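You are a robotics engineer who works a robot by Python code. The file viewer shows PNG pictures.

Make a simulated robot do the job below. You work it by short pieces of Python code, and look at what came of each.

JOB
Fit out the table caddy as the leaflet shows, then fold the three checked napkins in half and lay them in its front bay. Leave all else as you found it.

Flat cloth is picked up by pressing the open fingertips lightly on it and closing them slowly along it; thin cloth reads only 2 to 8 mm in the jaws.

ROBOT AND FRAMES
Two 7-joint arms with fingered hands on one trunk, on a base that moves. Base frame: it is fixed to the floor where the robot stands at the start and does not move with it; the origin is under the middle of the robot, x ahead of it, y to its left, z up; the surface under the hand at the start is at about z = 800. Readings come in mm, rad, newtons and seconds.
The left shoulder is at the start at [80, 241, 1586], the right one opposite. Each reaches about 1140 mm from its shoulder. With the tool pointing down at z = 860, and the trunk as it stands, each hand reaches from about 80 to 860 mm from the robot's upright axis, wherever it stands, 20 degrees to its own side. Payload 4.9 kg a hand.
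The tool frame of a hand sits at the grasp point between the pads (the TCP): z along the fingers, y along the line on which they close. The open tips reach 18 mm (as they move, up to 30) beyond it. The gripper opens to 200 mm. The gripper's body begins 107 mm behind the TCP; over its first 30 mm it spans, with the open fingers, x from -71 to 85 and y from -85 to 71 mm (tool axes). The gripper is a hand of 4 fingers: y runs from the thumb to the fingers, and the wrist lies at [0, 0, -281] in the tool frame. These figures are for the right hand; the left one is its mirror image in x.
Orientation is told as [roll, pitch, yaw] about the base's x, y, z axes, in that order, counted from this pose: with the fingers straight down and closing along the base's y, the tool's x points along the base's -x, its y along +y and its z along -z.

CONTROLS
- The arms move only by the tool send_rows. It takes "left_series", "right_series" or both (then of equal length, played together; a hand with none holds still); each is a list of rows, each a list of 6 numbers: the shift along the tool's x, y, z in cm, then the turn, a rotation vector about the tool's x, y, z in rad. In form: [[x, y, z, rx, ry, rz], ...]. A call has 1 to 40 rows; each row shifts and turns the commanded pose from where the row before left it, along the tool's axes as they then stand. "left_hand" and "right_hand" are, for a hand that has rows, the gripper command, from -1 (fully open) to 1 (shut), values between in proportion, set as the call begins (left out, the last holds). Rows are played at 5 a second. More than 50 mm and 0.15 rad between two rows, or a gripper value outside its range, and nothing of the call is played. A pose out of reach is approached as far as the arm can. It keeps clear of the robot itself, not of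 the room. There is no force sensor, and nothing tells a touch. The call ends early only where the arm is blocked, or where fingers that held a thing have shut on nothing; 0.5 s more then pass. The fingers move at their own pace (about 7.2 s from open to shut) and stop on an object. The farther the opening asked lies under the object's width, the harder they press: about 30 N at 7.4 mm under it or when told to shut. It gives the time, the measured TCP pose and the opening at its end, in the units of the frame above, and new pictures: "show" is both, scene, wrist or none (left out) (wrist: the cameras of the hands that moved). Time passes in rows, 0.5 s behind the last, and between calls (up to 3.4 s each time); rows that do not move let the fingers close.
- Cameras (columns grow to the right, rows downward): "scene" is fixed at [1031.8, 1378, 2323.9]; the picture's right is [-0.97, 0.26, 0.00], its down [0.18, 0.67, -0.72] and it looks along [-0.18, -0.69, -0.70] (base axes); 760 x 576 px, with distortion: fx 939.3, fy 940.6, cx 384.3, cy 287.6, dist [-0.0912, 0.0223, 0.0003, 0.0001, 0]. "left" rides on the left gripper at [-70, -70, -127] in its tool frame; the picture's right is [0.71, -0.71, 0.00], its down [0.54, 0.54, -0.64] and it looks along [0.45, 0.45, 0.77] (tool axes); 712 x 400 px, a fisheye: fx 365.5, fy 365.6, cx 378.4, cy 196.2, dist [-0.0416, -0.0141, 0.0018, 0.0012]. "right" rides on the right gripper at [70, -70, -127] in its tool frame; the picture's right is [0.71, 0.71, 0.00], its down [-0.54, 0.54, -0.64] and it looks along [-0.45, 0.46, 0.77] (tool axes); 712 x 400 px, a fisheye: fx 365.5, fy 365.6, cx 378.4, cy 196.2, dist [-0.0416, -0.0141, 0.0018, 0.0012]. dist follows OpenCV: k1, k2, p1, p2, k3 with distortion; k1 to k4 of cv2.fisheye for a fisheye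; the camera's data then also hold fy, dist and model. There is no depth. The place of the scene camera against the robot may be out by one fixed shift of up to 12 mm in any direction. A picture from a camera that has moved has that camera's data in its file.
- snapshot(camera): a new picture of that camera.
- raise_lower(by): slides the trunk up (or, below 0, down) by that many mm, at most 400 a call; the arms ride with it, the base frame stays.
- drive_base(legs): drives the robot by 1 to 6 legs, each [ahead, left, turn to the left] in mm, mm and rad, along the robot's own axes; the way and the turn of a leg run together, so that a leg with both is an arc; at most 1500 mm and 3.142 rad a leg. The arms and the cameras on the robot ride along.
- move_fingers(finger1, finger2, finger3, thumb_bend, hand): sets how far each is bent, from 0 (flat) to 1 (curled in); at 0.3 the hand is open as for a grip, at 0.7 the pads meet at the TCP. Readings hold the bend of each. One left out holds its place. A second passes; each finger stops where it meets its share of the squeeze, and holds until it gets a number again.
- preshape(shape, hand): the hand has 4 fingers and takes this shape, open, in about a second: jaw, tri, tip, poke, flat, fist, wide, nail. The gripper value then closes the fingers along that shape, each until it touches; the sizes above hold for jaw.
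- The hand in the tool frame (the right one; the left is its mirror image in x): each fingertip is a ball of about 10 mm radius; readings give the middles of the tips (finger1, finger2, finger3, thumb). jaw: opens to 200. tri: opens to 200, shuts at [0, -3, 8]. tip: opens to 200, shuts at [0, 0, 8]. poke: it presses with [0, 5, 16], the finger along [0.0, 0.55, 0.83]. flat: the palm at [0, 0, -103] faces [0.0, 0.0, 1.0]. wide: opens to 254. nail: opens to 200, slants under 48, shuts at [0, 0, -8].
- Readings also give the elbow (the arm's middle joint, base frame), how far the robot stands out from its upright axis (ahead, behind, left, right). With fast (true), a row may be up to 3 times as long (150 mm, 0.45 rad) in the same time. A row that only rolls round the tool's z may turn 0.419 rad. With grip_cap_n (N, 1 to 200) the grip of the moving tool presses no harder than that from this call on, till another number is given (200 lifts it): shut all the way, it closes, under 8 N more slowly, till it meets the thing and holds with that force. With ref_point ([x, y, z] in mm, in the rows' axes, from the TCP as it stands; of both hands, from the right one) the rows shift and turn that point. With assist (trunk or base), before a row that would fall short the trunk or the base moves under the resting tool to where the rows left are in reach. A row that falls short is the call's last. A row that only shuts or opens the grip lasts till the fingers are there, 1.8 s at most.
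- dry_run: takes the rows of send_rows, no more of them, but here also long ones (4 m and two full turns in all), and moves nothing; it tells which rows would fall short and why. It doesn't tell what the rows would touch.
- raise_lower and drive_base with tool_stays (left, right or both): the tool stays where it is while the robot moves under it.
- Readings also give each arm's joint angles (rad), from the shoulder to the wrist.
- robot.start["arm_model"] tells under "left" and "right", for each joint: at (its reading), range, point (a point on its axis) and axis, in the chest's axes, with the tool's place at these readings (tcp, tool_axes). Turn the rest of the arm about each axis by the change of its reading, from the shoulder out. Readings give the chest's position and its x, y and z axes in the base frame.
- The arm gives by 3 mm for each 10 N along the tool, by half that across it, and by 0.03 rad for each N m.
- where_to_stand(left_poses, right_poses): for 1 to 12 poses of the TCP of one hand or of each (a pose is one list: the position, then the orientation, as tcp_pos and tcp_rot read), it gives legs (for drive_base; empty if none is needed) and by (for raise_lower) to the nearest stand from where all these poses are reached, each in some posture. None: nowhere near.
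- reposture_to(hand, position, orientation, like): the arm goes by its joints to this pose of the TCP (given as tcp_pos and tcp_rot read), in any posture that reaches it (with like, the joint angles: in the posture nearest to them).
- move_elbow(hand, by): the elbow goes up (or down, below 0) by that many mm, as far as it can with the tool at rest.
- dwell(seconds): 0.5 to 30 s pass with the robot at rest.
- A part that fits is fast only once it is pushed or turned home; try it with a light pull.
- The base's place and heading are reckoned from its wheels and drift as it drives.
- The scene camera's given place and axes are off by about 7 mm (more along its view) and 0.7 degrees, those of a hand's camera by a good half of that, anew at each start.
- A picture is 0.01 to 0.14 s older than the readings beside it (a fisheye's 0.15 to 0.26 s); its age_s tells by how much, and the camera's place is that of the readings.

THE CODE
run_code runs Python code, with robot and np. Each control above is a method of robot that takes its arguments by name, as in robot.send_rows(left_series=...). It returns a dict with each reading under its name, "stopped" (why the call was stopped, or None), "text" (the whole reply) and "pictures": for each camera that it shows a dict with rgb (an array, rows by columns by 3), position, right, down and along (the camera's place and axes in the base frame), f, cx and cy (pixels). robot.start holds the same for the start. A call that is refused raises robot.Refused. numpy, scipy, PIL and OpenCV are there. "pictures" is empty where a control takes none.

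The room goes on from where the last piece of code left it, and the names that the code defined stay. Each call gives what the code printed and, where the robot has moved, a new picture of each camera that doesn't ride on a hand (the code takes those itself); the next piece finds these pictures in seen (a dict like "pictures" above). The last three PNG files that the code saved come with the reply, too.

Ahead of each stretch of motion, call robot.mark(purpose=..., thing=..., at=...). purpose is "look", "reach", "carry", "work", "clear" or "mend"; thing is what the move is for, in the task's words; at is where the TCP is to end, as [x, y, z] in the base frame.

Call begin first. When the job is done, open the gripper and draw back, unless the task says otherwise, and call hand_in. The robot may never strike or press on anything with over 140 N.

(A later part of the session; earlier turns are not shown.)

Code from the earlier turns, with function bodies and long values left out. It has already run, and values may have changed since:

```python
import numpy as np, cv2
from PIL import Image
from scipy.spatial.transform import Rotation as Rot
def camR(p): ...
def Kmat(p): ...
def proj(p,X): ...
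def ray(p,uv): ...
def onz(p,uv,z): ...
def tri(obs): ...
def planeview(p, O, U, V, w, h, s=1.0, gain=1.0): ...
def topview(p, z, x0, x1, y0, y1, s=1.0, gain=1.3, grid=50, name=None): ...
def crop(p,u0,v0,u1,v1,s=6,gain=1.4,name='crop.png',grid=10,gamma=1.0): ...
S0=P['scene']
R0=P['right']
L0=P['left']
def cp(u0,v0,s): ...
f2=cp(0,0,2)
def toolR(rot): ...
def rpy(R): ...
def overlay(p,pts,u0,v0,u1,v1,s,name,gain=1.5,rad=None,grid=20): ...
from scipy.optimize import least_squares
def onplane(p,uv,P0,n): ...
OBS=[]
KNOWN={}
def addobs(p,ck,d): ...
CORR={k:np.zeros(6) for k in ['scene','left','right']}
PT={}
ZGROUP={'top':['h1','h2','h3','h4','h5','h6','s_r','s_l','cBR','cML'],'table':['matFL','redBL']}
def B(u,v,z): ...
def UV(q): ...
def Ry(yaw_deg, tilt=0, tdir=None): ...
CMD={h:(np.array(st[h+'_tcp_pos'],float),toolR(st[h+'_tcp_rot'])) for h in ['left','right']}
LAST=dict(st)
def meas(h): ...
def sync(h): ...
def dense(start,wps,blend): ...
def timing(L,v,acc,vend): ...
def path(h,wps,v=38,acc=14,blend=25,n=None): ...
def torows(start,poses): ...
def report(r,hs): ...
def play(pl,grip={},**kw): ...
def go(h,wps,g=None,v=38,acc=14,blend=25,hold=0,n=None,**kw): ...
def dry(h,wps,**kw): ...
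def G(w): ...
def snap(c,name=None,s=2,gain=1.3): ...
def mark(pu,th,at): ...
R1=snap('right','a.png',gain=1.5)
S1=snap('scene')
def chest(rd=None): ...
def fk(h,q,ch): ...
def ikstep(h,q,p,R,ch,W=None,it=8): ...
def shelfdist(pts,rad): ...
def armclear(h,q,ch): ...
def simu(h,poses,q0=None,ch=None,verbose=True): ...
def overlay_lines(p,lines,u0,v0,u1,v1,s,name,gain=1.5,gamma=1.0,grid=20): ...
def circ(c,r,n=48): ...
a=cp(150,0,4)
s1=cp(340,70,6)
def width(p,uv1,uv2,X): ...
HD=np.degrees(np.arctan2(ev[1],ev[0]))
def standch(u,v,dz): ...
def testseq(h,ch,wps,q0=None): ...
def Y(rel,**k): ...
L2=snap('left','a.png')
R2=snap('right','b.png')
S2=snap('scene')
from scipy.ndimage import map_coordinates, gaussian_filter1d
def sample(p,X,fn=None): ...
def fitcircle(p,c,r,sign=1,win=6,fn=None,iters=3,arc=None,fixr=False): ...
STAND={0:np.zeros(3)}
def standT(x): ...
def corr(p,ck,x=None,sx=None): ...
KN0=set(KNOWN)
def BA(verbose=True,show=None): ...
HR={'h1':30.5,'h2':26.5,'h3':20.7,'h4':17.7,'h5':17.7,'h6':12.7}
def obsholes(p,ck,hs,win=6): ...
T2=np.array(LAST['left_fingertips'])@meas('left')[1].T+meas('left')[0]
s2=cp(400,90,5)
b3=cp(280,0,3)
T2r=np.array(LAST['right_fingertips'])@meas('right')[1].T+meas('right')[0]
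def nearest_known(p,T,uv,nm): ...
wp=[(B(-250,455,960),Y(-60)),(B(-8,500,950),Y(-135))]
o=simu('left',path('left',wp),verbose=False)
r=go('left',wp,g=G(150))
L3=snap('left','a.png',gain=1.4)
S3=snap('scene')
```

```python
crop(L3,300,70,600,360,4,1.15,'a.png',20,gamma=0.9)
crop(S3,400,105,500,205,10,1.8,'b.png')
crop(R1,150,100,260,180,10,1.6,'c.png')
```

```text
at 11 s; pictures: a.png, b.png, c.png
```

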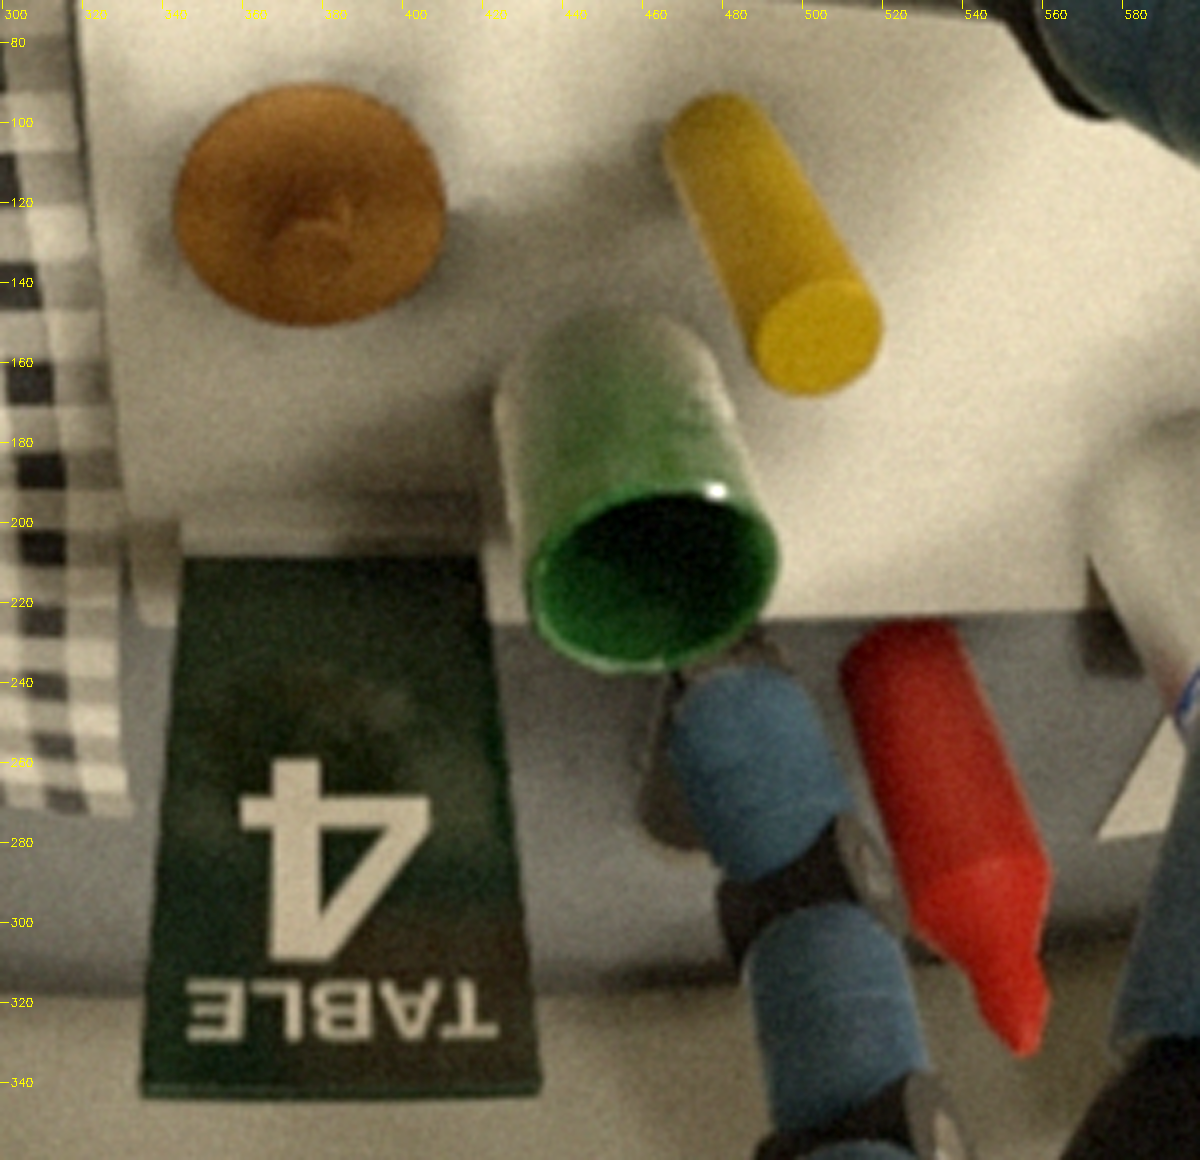

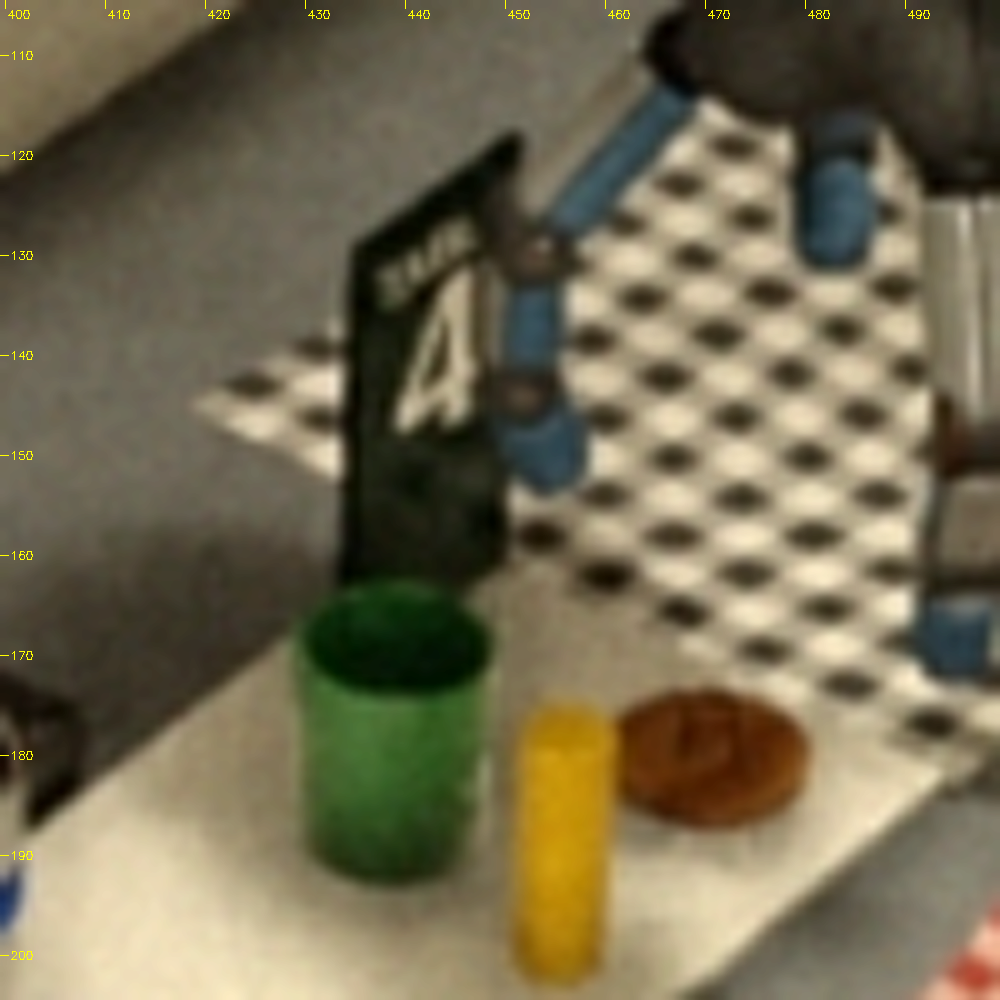

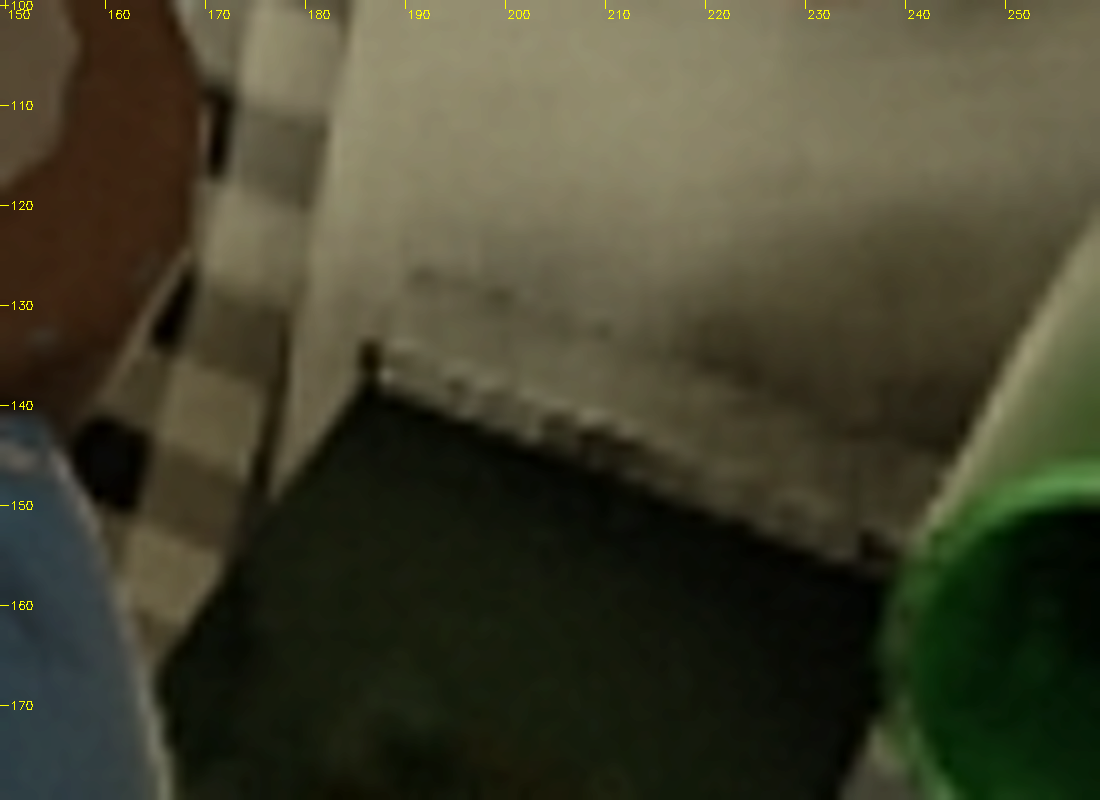

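```python
a3=cp(300,70,4); s3=cp(400,105,10); c1=cp(150,100,10)
addobs(L3,'left',{'cTL':a3(542,1091),'cTR':a3(139,1091),'cbR':a3(183,558),'cbL':a3(481,556),'must':a3(818,337),'pot':a3(655,575),'ket':a3(1024,1048),'lid':a3(309,204),'blFL':f2(631,126),'blBL':f2(666,548),'grBL':f2(606,47),'redBR':f2(702,30)})
addobs(S3,'scene',{'cTL':s3(352,247),'cTR':s3(520,133),'cbR':s3(508,565)})
addobs(R1,'right',{'cTL':a(197,1047),'cbR':c1(368,378)})
ZGROUP['card']=['cTL','cTR'];ZGROUP['card2']=['cbL','cbR']
PT['cbL']=B(-40,640,815)
T3=np.array(LAST['left_fingertips'])@meas('left')[1].T+meas('left')[0]
KNOWN['l3_1']=T3[1];KNOWN['l3_2']=T3[2];KNOWN['l3_0']=T3[0];KNOWN['l3_3']=T3[3]
addobs(L3,'left',{'l3_1':f2(538,508),'l3_2':f2(972,508),'l3_0':f2(436,70),'l3_3':f2(1073,68)})
nearest_known(S3,T3,s3(543,448),'s3a');nearest_known(S3,T3,s3(830,225),'s3b');nearest_known(S3,T3,s3(955,635),'s3c')
BA(show=['cTL','cTR','cbL','cbR','must','pot','ket','lid','tin','salt','h1','h6','s_l','s_r','blFL','blBL','grBL','redBR'])
# finger joints in the tool frame from the discs' centres
def intool(h,X,pose=None):
    p,R=pose or meas(h); return (np.atleast_2d(X)-p)@R
Lc3=corr(L3,'left'); p_,R_=meas('left')
for nm,uv in [('mid',f2(217,147)),('dist',f2(365,42)),('base',f2(245,745))]:
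    print(nm,intool('left',onplane(Lc3,uv,p_-R_[:,1]*13,R_[:,1])).round(1))
for nm,uv in [('mid',f2(435,718)),('dist',f2(472,578))]:
    print(nm,intool('left',onplane(Lc3,uv,p_-R_[:,0]*13,R_[:,0])).round(1))
print(intool('left',Lc3['position']))
```

```text
{'scene': array([ 0.9271,  4.6229,  4.1801,  0.0018,  0.004 , -0.0042]), 'left': array([ 0.9622,  2.7436, 11.6833,  0.0007, -0.0008, -0.002 ]), 'right': array([ 0.8541, -0.2068, -0.8488, -0.0057, -0.0013,  0.0035])} [1.471  0.3841 0.0022]
cTL [-48.8 638.9 955.7] []
cTR [ 20.8 637.6 955.7] []
cbL [-48.2 635.3 820.4] []
cbR [ 20.6 634.9 820.4] []
must [-91.4 533.9 880.4] []
pot [-75.5 598.4 867.3] []
ket [-177.8  697.9  927.4] []
lid [ -8.6 546.2 816.6] []
tin [-240.8  627.2  914.2] []
salt [-267.1  559.1  872.3] []
h1 [-617.1  263.   829. ] []
h6 [-628.1  549.6  829.1] []
s_l [-673.   359.3  828.9] [('l', 0.7, 1.0)]
s_r [-676.   431.4  829. ] []
blFL [ 39.6 501.8 799.5] []
blBL [ 46.2 760.8 799.6] []
grBL [ 46.9 468.6 799.4] []
redBR [ 11.5 463.4 799.6] [('l', -1.3, 0.0)]
mid [[-90.7 -13.  -61.8]]
dist [[-92.  -13.  -23.6]]
base [[ -58.7  -13.  -109.4]]
mid [[-13.   84.9 -62.8]]
dist [[-13.   84.5 -23.9]]
[[ -62.47535586  -63.47622884 -119.82546444]]
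at 11 s; pictures: none, as the robot has not moved
```

```python
cardyaw=-0.8
wp=[(B(-14,570,932),Y(-135+cardyaw)),(B(-13.6,637.8,925),Y(-135+cardyaw))]
o=simu('left',path('left',wp),verbose=False); print(o[-1][2],min(x[3] for x in o),max(x[1] for x in o))
mark('reach','table card',wp[-1][0])
r=go('left',wp,g=G(132),v=30)
L4=snap('left','a.png',gain=1.3)
```

```text
[-152.19669704  250.44882147 1258.80540016] 35.006137494328826 6.3575598901484644e-06
left t 13.2 uvz [-14.8 637.2 924.8] rpy [ -0.1  -0.1 169.5] err [-1.2 -0.6 -0.2] 0.16 w 130.6 bend [0.44, 0.44, 0.44, 0.44] elbow [-157.  246. 1254.] q [-1.    0.67  0.82  1.05 -0.47 -1.55 -0.5 ]
at 13 s; pictures: scene, a.png
```

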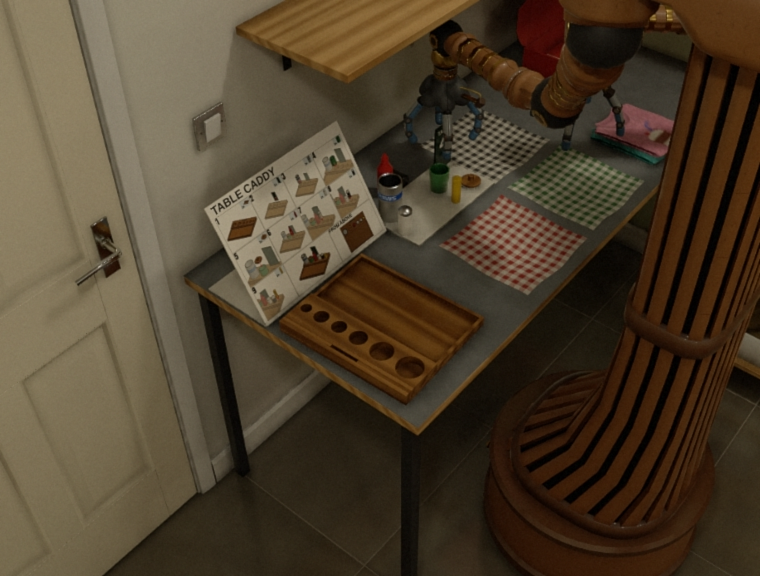

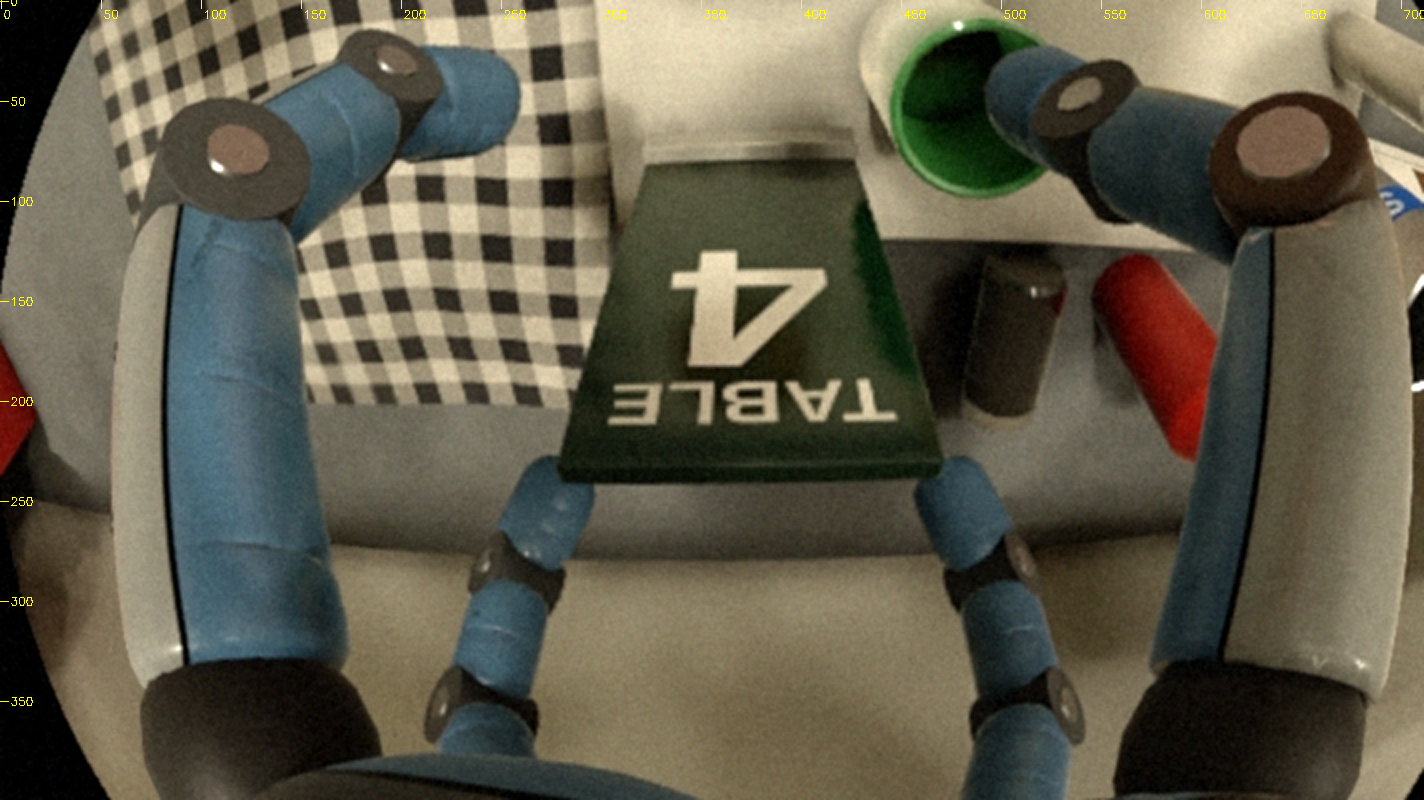

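```python
crop(L4,260,40,620,260,4,1.3,'a.png',20,gamma=0.8)
ims=[crop(p,370,145,430,200,8,2.6,None,10,gamma=0.7) for p in [S0,S1,S3]]
Image.fromarray(np.hstack(ims)).save('b.png')
Lc4=corr(L4,'left'); p_,R_=meas('left')
print(intool('left',onplane(Lc4,f2(238,150),p_-R_[:,1]*11,R_[:,1])).round(1),intool('left',onplane(Lc4,f2(397,60),p_-R_[:,1]*11,R_[:,1])).round(1))
print(UV(onz(Lc4,[f2(559,464),f2(560,481),f2(942,463),f2(940,479)],955.7)).round(1),UV(p_))
```

```text
[[-89.8 -11.  -57.2]] [[-87.1 -11.  -17.6]]
[[ 20.  639.1 955.7]
 [ 20.7 643.5 955.7]
 [-48.5 639.9 955.7]
 [-48.8 644.1 955.7]] [-14.80663536 637.23415127 924.8       ]
at 13 s; pictures: a.png, b.png
```

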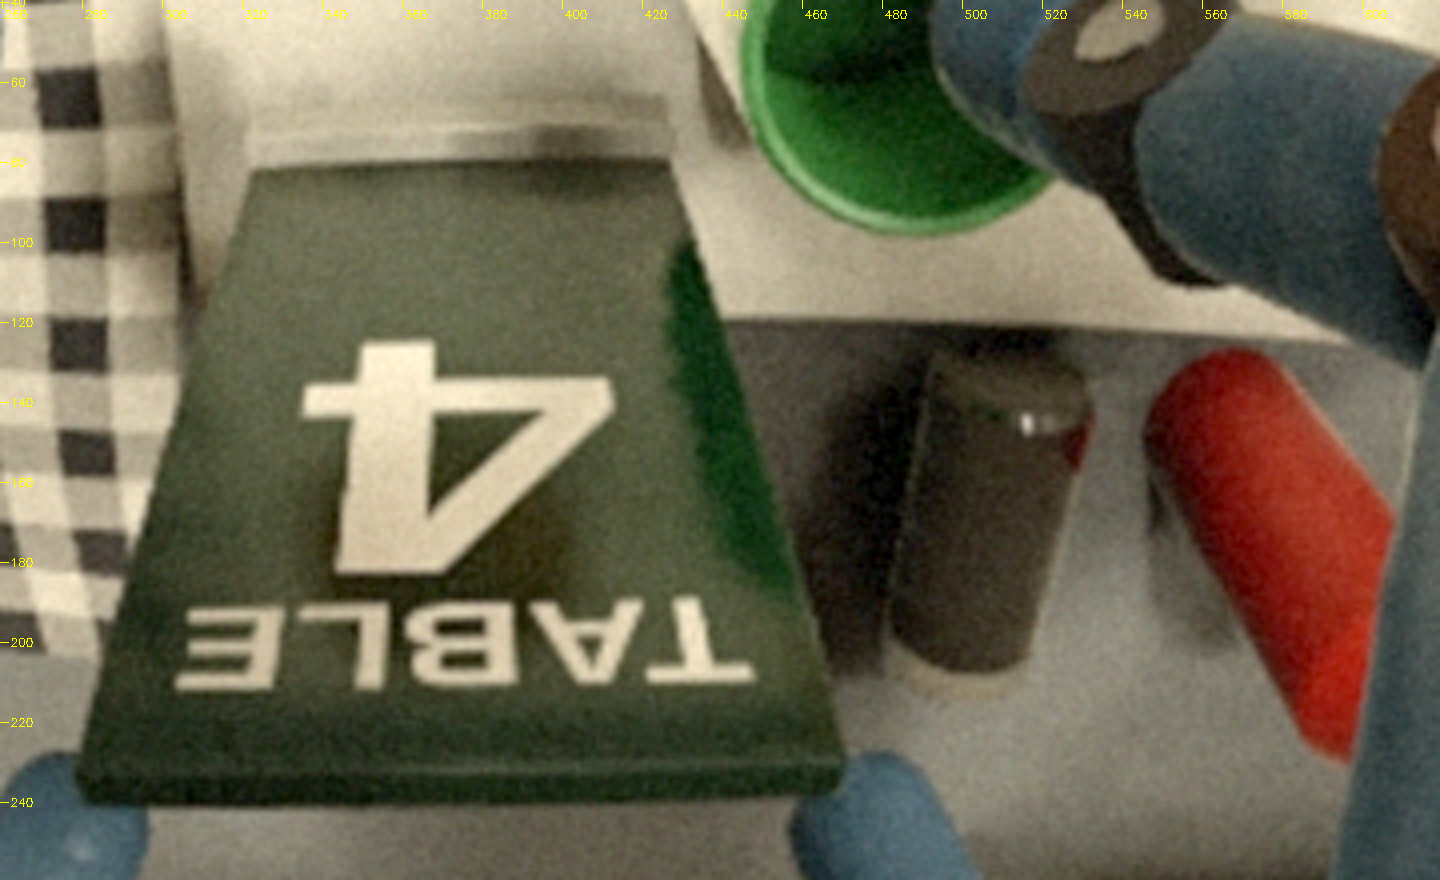

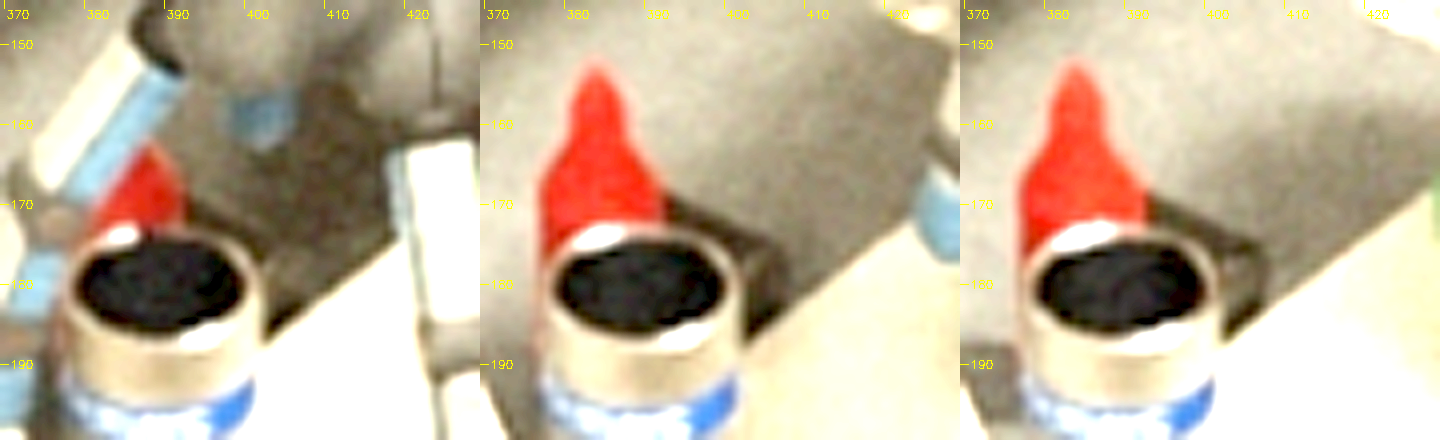

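```python
a4=cp(260,40,4)
addobs(L4,'left',{'cTR':a4(78,786),'cTL':a4(841,776),'cbR':a4(252,171),'cbL':a4(668,158)})
q=corr(L4,'left'); c_,r_,e=fitcircle(q,PT['pot'],24,0,4,fn=lambda im:im[...,1]-im[...,0],arc=(HD-20,HD+150)); print(UV(c_),r_,e)
T4=np.array(LAST['left_fingertips'])@meas('left')[1].T+meas('left')[0]
for i in range(4): KNOWN[f'l4_{i}']=T4[i]
addobs(L4,'left',{'l4_1':f2(560,491),'l4_2':f2(951,491),'l4_0':f2(472,96),'l4_3':f2(1035,94)})
BA(show=['cTL','cTR','cbL','cbR','must','pot','ket','lid','tin','salt','h1','h6','s_l','s_r','blFL'])
q=corr(L4,'left'); print(UV(onz(q,[a4(76,768),a4(82,803),a4(843,758),a4(838,793)],PT['cTL'][2])).round(1))
overlay(q,T4,0,0,712,400,2,'a.png',rad=10,grid=50)
```

```text
[-77.48410614 600.37384016 867.31906491] 22.708091078287403 0.7855408956543855
{'scene': array([ 2.4762,  3.6585,  0.0886,  0.0024,  0.005 , -0.0032]), 'left': array([ 1.0456,  2.4273, 11.2258,  0.0032,  0.0004, -0.0019]), 'right': array([ 0.8027, -0.3041, -1.215 , -0.0044, -0.001 ,  0.0039])} [ 1.5981 -0.1575  0.0031]
cTL [-48.8 641.9 954.9] []
cTR [ 21.2 642.2 954.8] []
cbL [-47.9 638.3 817.7] []
cbR [ 21.7 638.8 817.7] []
must [-91.6 534.6 880. ] []
pot [-75.7 599.6 866.8] []
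ket [-178.3  699.1  927.5] []
lid [ -8.4 547.3 815.9] []
tin [-241.4  628.   914.2] []
salt [-267.6  559.7  872.3] []
h1 [-618.1  262.5  829.3] []
h6 [-629.2  549.7  829.2] []
s_l [-674.1  359.   829.1] []
s_r [-677.2  431.2  829.2] []
blFL [ 39.9 502.2 799.1] []
[[ 20.7 640.  954.9]
 [ 21.2 644.6 954.9]
 [-48.6 639.8 954.9]
 [-48.8 644.3 954.9]]
at 13 s; pictures: a.png
```

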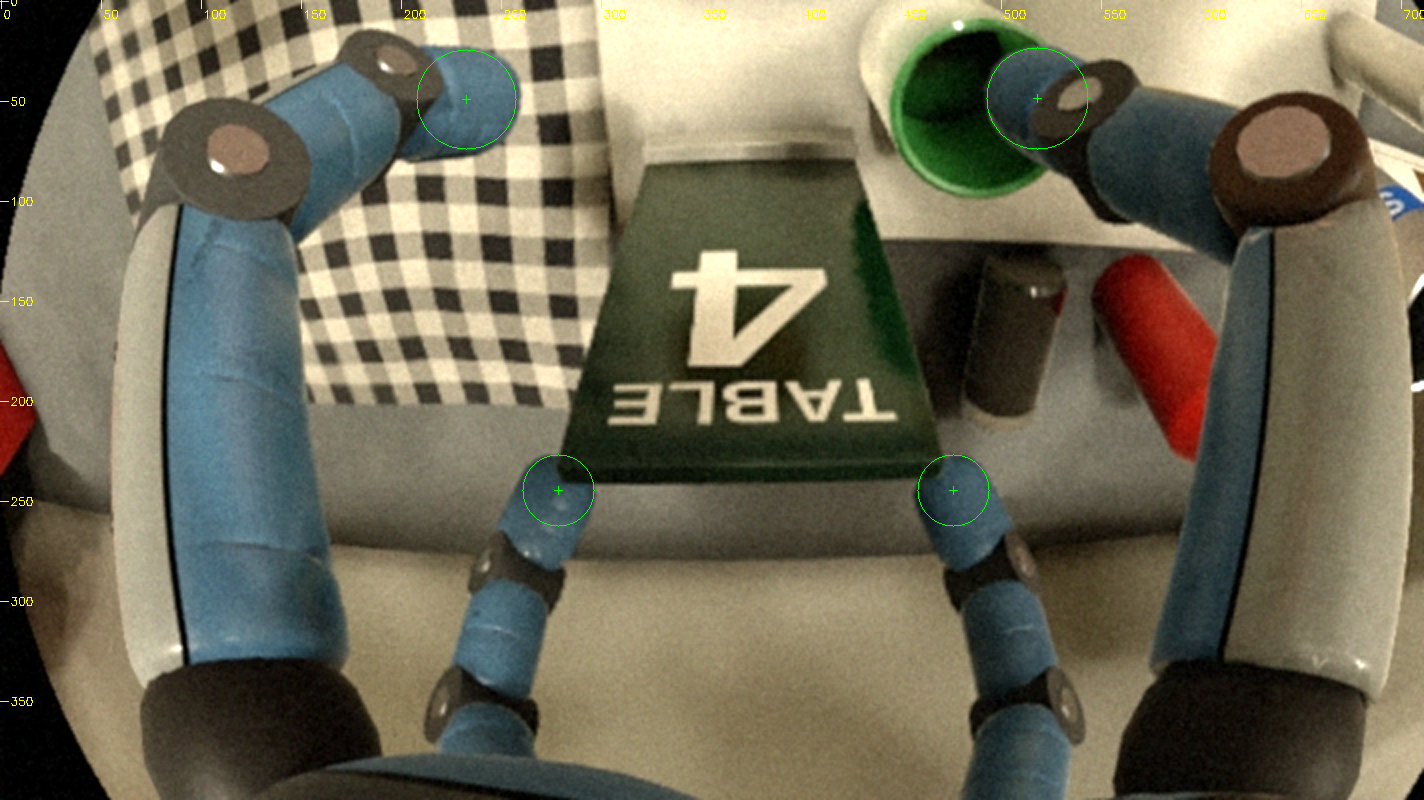

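```python
tg=B(-12.8,642.5,925); mark('reach','table card',tg)
r=go('left',[(tg,Y(-134.7))],g=1,n=4,hold=1,grip_cap_n=14)
def closewait(h,g=1,maxn=4,**kw):
    prev=LAST[h+'_grip_width']
    for i in range(maxn):
        r=play({h:[CMD[h]]},{h:g},**kw)
        if abs(r[h+'_grip_width']-prev)<1.5: break
        prev=r[h+'_grip_width']
    return r
def hold(h,n,g=None,**kw): return play({h:[CMD[h]]*n},{} if g is None else {h:g},**kw)
r=hold('left',17)
print(r['left_fingertips'])
L5=snap('left','a.png',gain=1.3)
```

```text
left t 14.7 uvz [-12.9 641.7 925. ] rpy [ -0.2   0.  170.5] err [-0.1 -0.8  0. ] 0.19 w 94.6 bend [0.51, 0.51, 0.51, 0.51] elbow [-156.  251. 1258.] q [-0.98  0.69  0.82  1.02 -0.48 -1.54 -0.48]
left t 18.8 uvz [-13.2 641.4 924.7] rpy [ -0.2  -0.1 170.5] err [-0.4 -1.1 -0.3] 0.22 w 8.6 bend [0.7, 0.68, 0.68, 0.69] elbow [-156.  251. 1258.] q [-0.98  0.69  0.82  1.02 -0.48 -1.54 -0.48]
[[-12.0, 0.4, 7.6], [2.9, 16.8, 7.0], [16.2, 3.0, 5.7], [-0.4, -10.2, 6.7]]
at 19 s; pictures: scene, a.png
```

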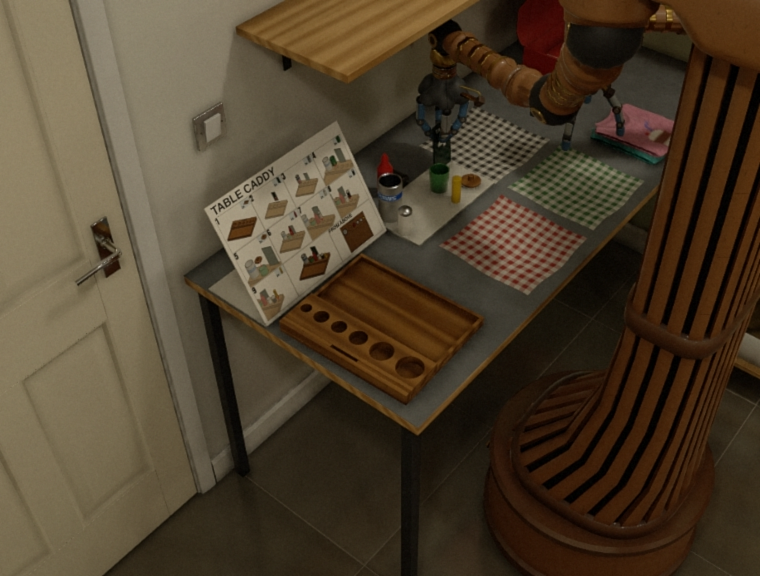

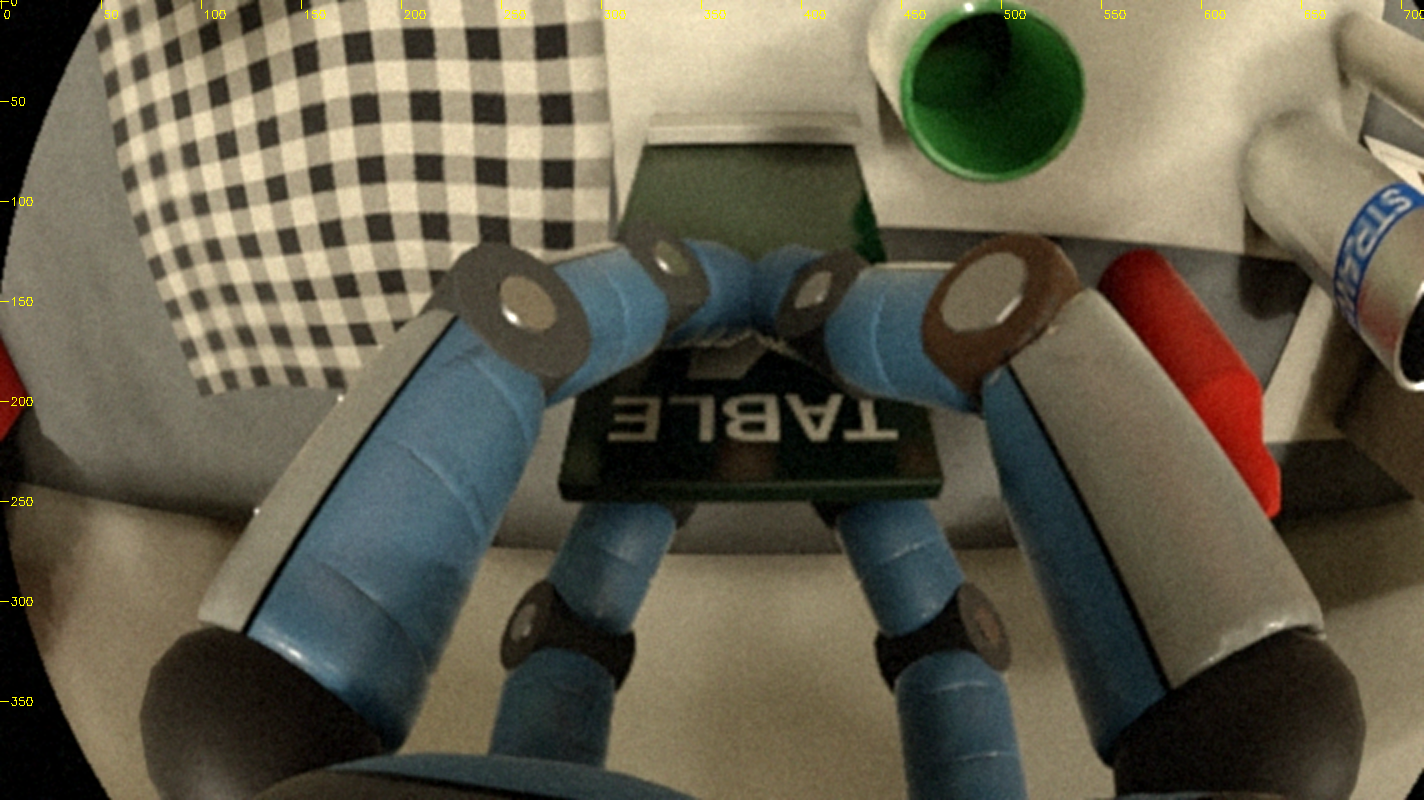

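```python
addobs(R1,'right',{'knob':a(296,321)}); addobs(L3,'left',{'knob':a3(311,257)})
X,e=tri([(corr(R1,'right'),a(296,321)),(corr(L3,'left'),a3(311,257))]); print('knob',UV(X),e)
q=corr(L5,'left'); c_,r_,e=fitcircle(q,PT['pot'],24,-1,4,fn=lambda im:im[...,1]-im[...,0]); print('pot',UV(c_),r_,e); addobs(L5,'left',{'pot':proj(q,c_)[0]})
print(UV(onz(q,[f2(559,485),f2(561,499),f2(943,480),f2(941,497)],PT['cTL'][2])).round(1))
tg=B(-12.8,642.5,956); mark('carry','table card',tg)
r=go('left',[(tg,None)],v=12)
print(r['left_fingertips'])
L6=snap('left','a.png',gain=1.3); S6=snap('scene'); crop(S6,400,60,500,205,7,1.8,'b.png')
```

```text
knob [ -8.7701831  548.40633022 833.61262984] [array([-0.,  0.]), array([ 0. , -0.1])]
pot [-75.51014053 601.30704189 866.77568731] 25.87786861156058 0.16837417749252026
[[ 23.4 650.3 954.9]
 [ 23.8 654.3 954.9]
 [-48.1 648.9 954.9]
 [-48.5 653.6 954.9]]
left t 20.0 uvz [-13.7 641.4 956.8] rpy [ -0.1   0.  170.5] err [-0.9 -1.1  0.8] 0.14 w 8.4 bend [0.7, 0.69, 0.69, 0.69] elbow [-147.  245. 1260.] q [-1.02  0.7   0.84  1.11 -0.5  -1.61 -0.51]
[[-12.0, 0.4, 7.6], [2.0, 14.9, 5.5], [16.5, 2.0, 5.8], [0.6, -10.9, 8.3]]
at 20 s; pictures: scene, a.png, b.png
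```

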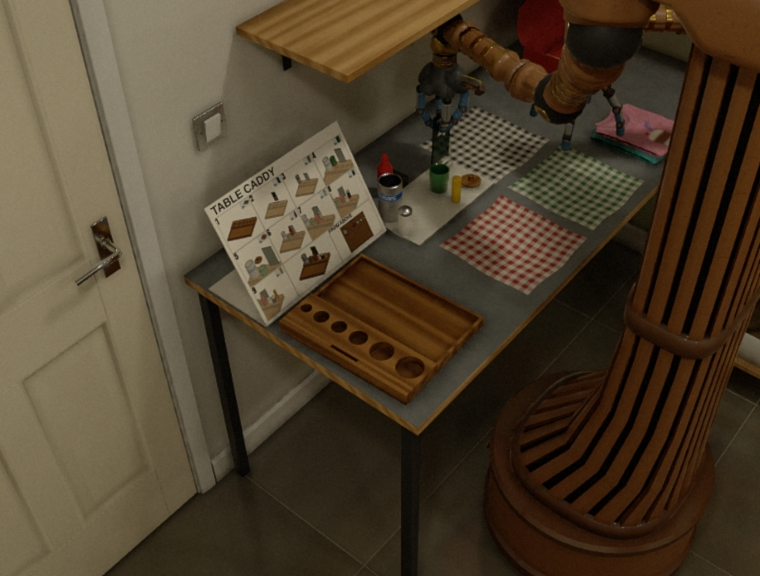

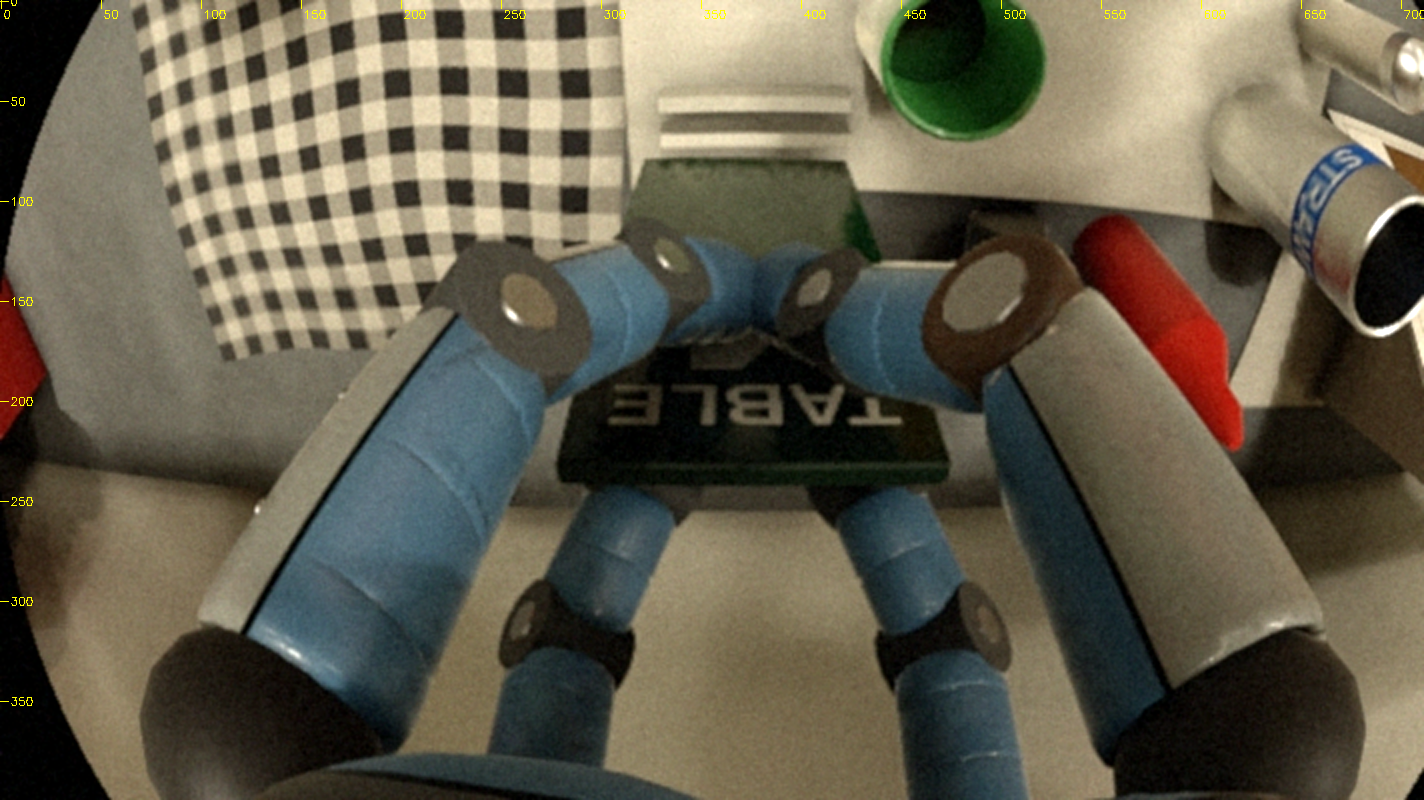

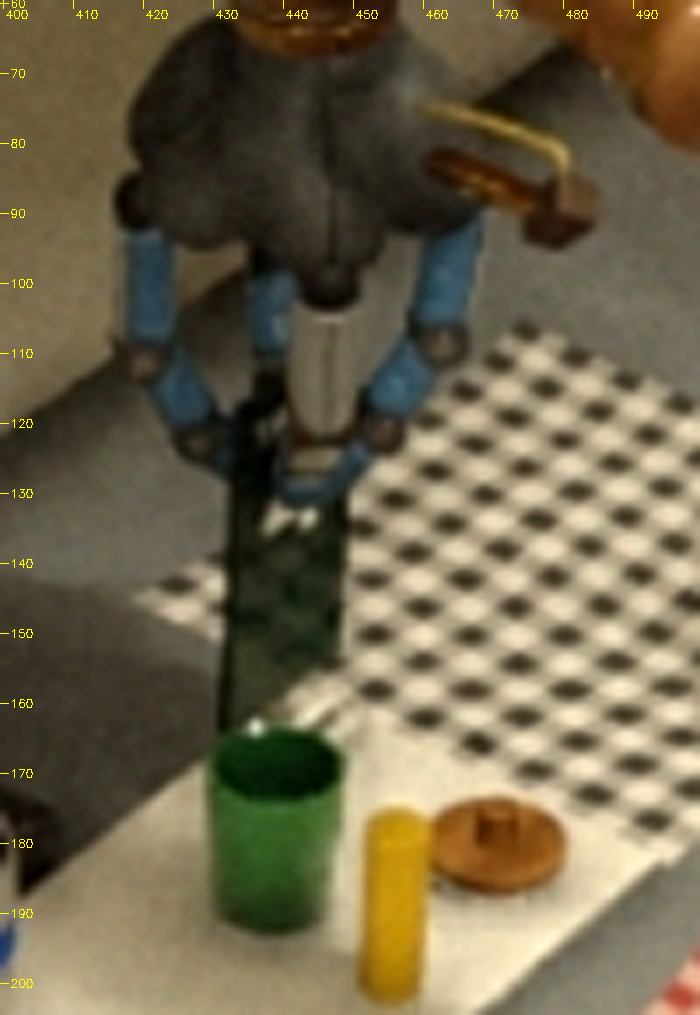

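```python
def cardpose(p,uvs,pose,Hc=152.,Wc=69.7):
    # front face corners: topR(+u side),topL,botR,botL -> tool frame
    q=corr(p,'left'); M=np.array([[Wc/2,0,Hc],[-Wc/2,0,Hc],[Wc/2,0,0],[-Wc/2,0,0]])
    p0,R0_=pose; ex=R0_@np.array([-1,1,0])/2**.5; ez=-R0_[:,2]; A=np.c_[ex,np.cross(ez,ex),ez]
    def pts(x): return p0-ez*122+A@x[:3]+M@(A@Rot.from_rotvec(x[3:]).as_matrix()).T
    s=least_squares(lambda x:np.r_[(proj(q,pts(x))-uvs).ravel(),x[2]/2.0],np.zeros(6))
    print('card in hand: shift',s.x[:3].round(1),'rot deg',np.degrees(s.x[3:]).round(1),'res',s.fun.round(1),'ex',UV(ex).round(2))
    return intool('left',pts(s.x),pose)
cardpose(L6,[f2(558,466),f2(949,464),f2(645,159),f2(844,162)],meas('left'))
wp=[(B(28,565,966),Y(-134.7)),(B(0,450,985),Y(-128)),(B(-330,410,1000),Y(-80)),(B(-672,395,990),Y(-42.5)),(B(-672,395,968),Y(-42.5))]
o=simu('left',path('left',wp),verbose=False); print(len(o),o[-1][0].round(2),o[-1][2],min(x[3] for x in o),max(x[1] for x in o))
mark('carry','table card',wp[-1][0])
r=go('left',wp,blend=30)
L7=snap('left','a.png',gain=1.3); S7=snap('scene'); crop(S7,290,230,420,400,6,1.8,'b.png')
```

```text
card in hand: shift [3.9 6.4 1.7] rot deg [ 1.7 -1.5 -1.5] res [ 0.2 -0.3 -0.1  0.2  0.2  0.4 -0.3 -0.4  0.9] ex [ 1.  0. -0.]
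27 [-1.14 -0.63  1.32  1.93  0.61 -1.72  0.8 ] [-635.12565478  -17.11575153 1218.86202952] 7.204905078104602 0.018314840291952374
left t 26.5 uvz [-673.2  395.1  968.3] rpy [  0.1   0.2 -97.4] err [-1.2  0.1  0.3] 0.32 w 8.4 bend [0.7, 0.69, 0.68, 0.69] elbow [-603.  -13. 1195.] q [-1.09 -0.53  1.36  1.95  0.53 -1.79  0.71]
at 27 s; pictures: scene, a.png, b.png
```

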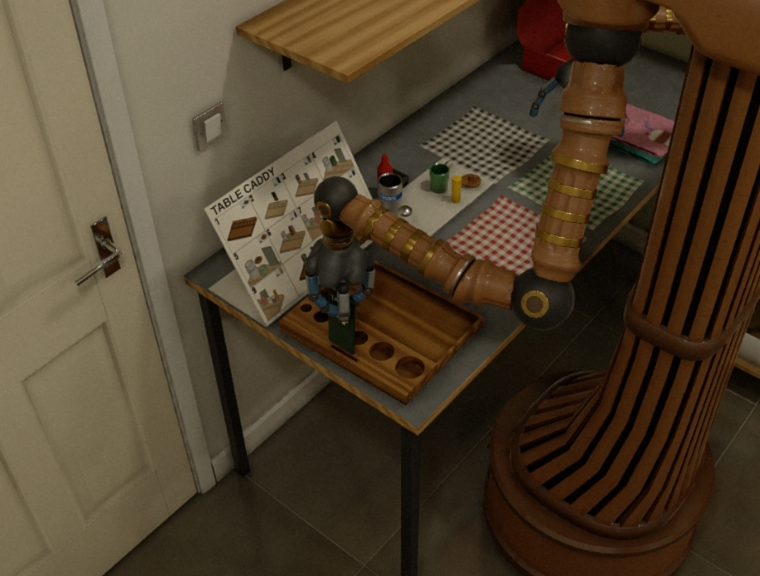

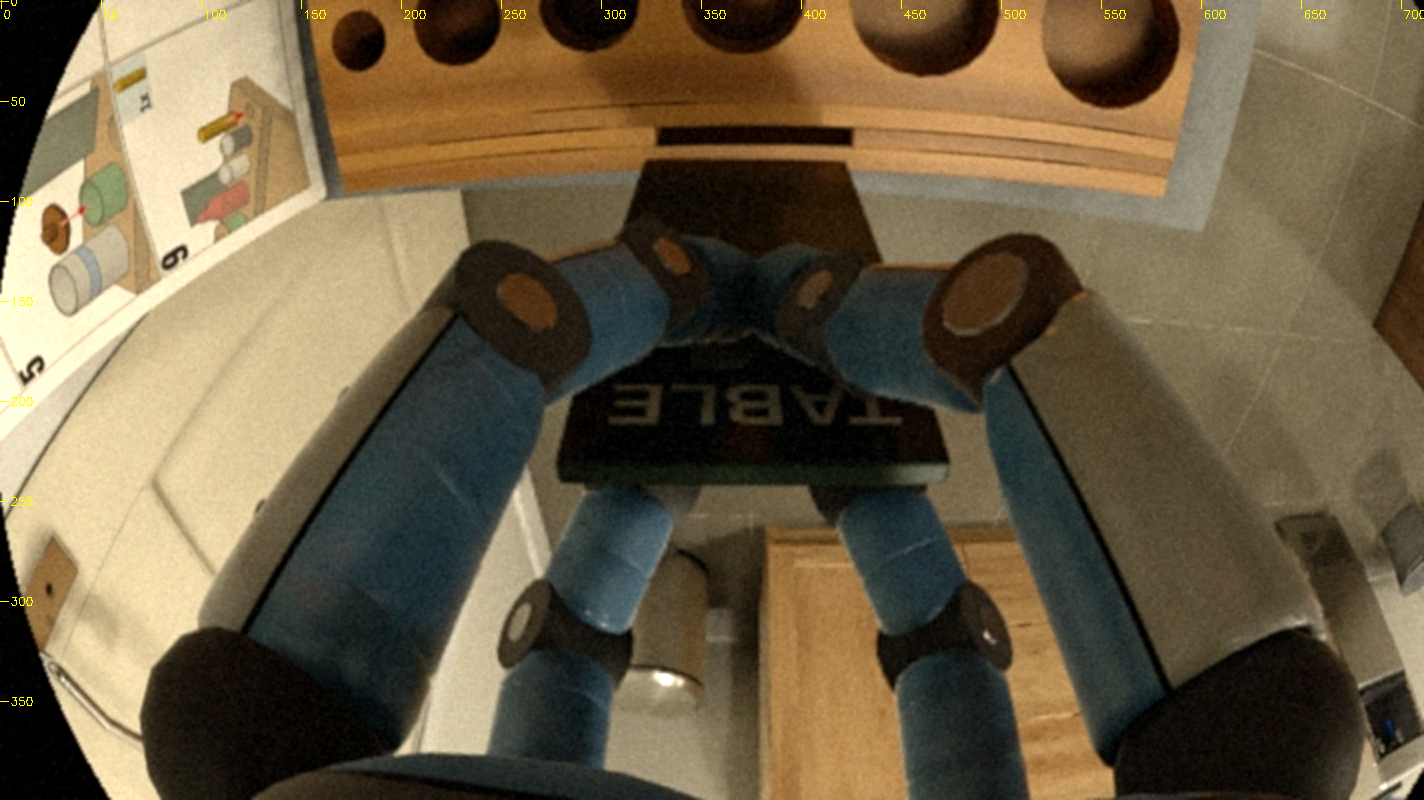

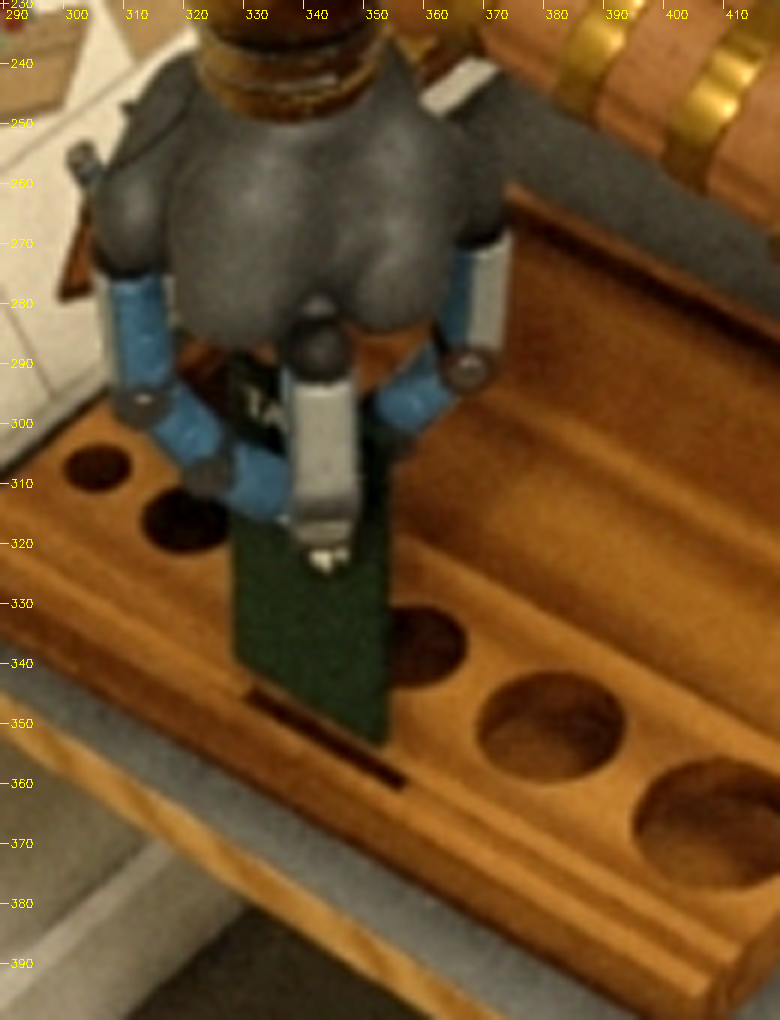

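```python
crop(L7,305,50,445,95,10,1.8,'a.png',10,gamma=0.8)
crop(L7,265,210,485,255,6,2.5,'b.png',10,gamma=0.7)
obsholes(L7,'left',['h6'],4)
q=corr(L7,'left')
for h,arc in [('h1',(HD+10,HD+170)),('h2',(HD+20,HD+160)),('h3',(HD+25,HD+155)),('h4',(HD+25,HD+155)),('h5',(HD+10,HD+170))]:
    c_,r_,e=fitcircle(q,PT[h],HR[h],1,4,arc=arc,fixr=True); print(h,UV(c_-PT[h]).round(1),round(e,2)); addobs(L7,'left',{h:proj(q,c_)[0]})
```

```text
left h6 [0.1 1.3 0. ] 13.1 0.01
h1 [-2.  -2.3  0. ] 0.19
h2 [-1.8 -1.1  0. ] 0.18
h3 [-1.2 -0.2  0. ] 0.19
h4 [-0.8  0.3  0. ] 0.1
h5 [-0.3  1.   0. ] 0.19
at 27 s; pictures: a.png, b.png
```

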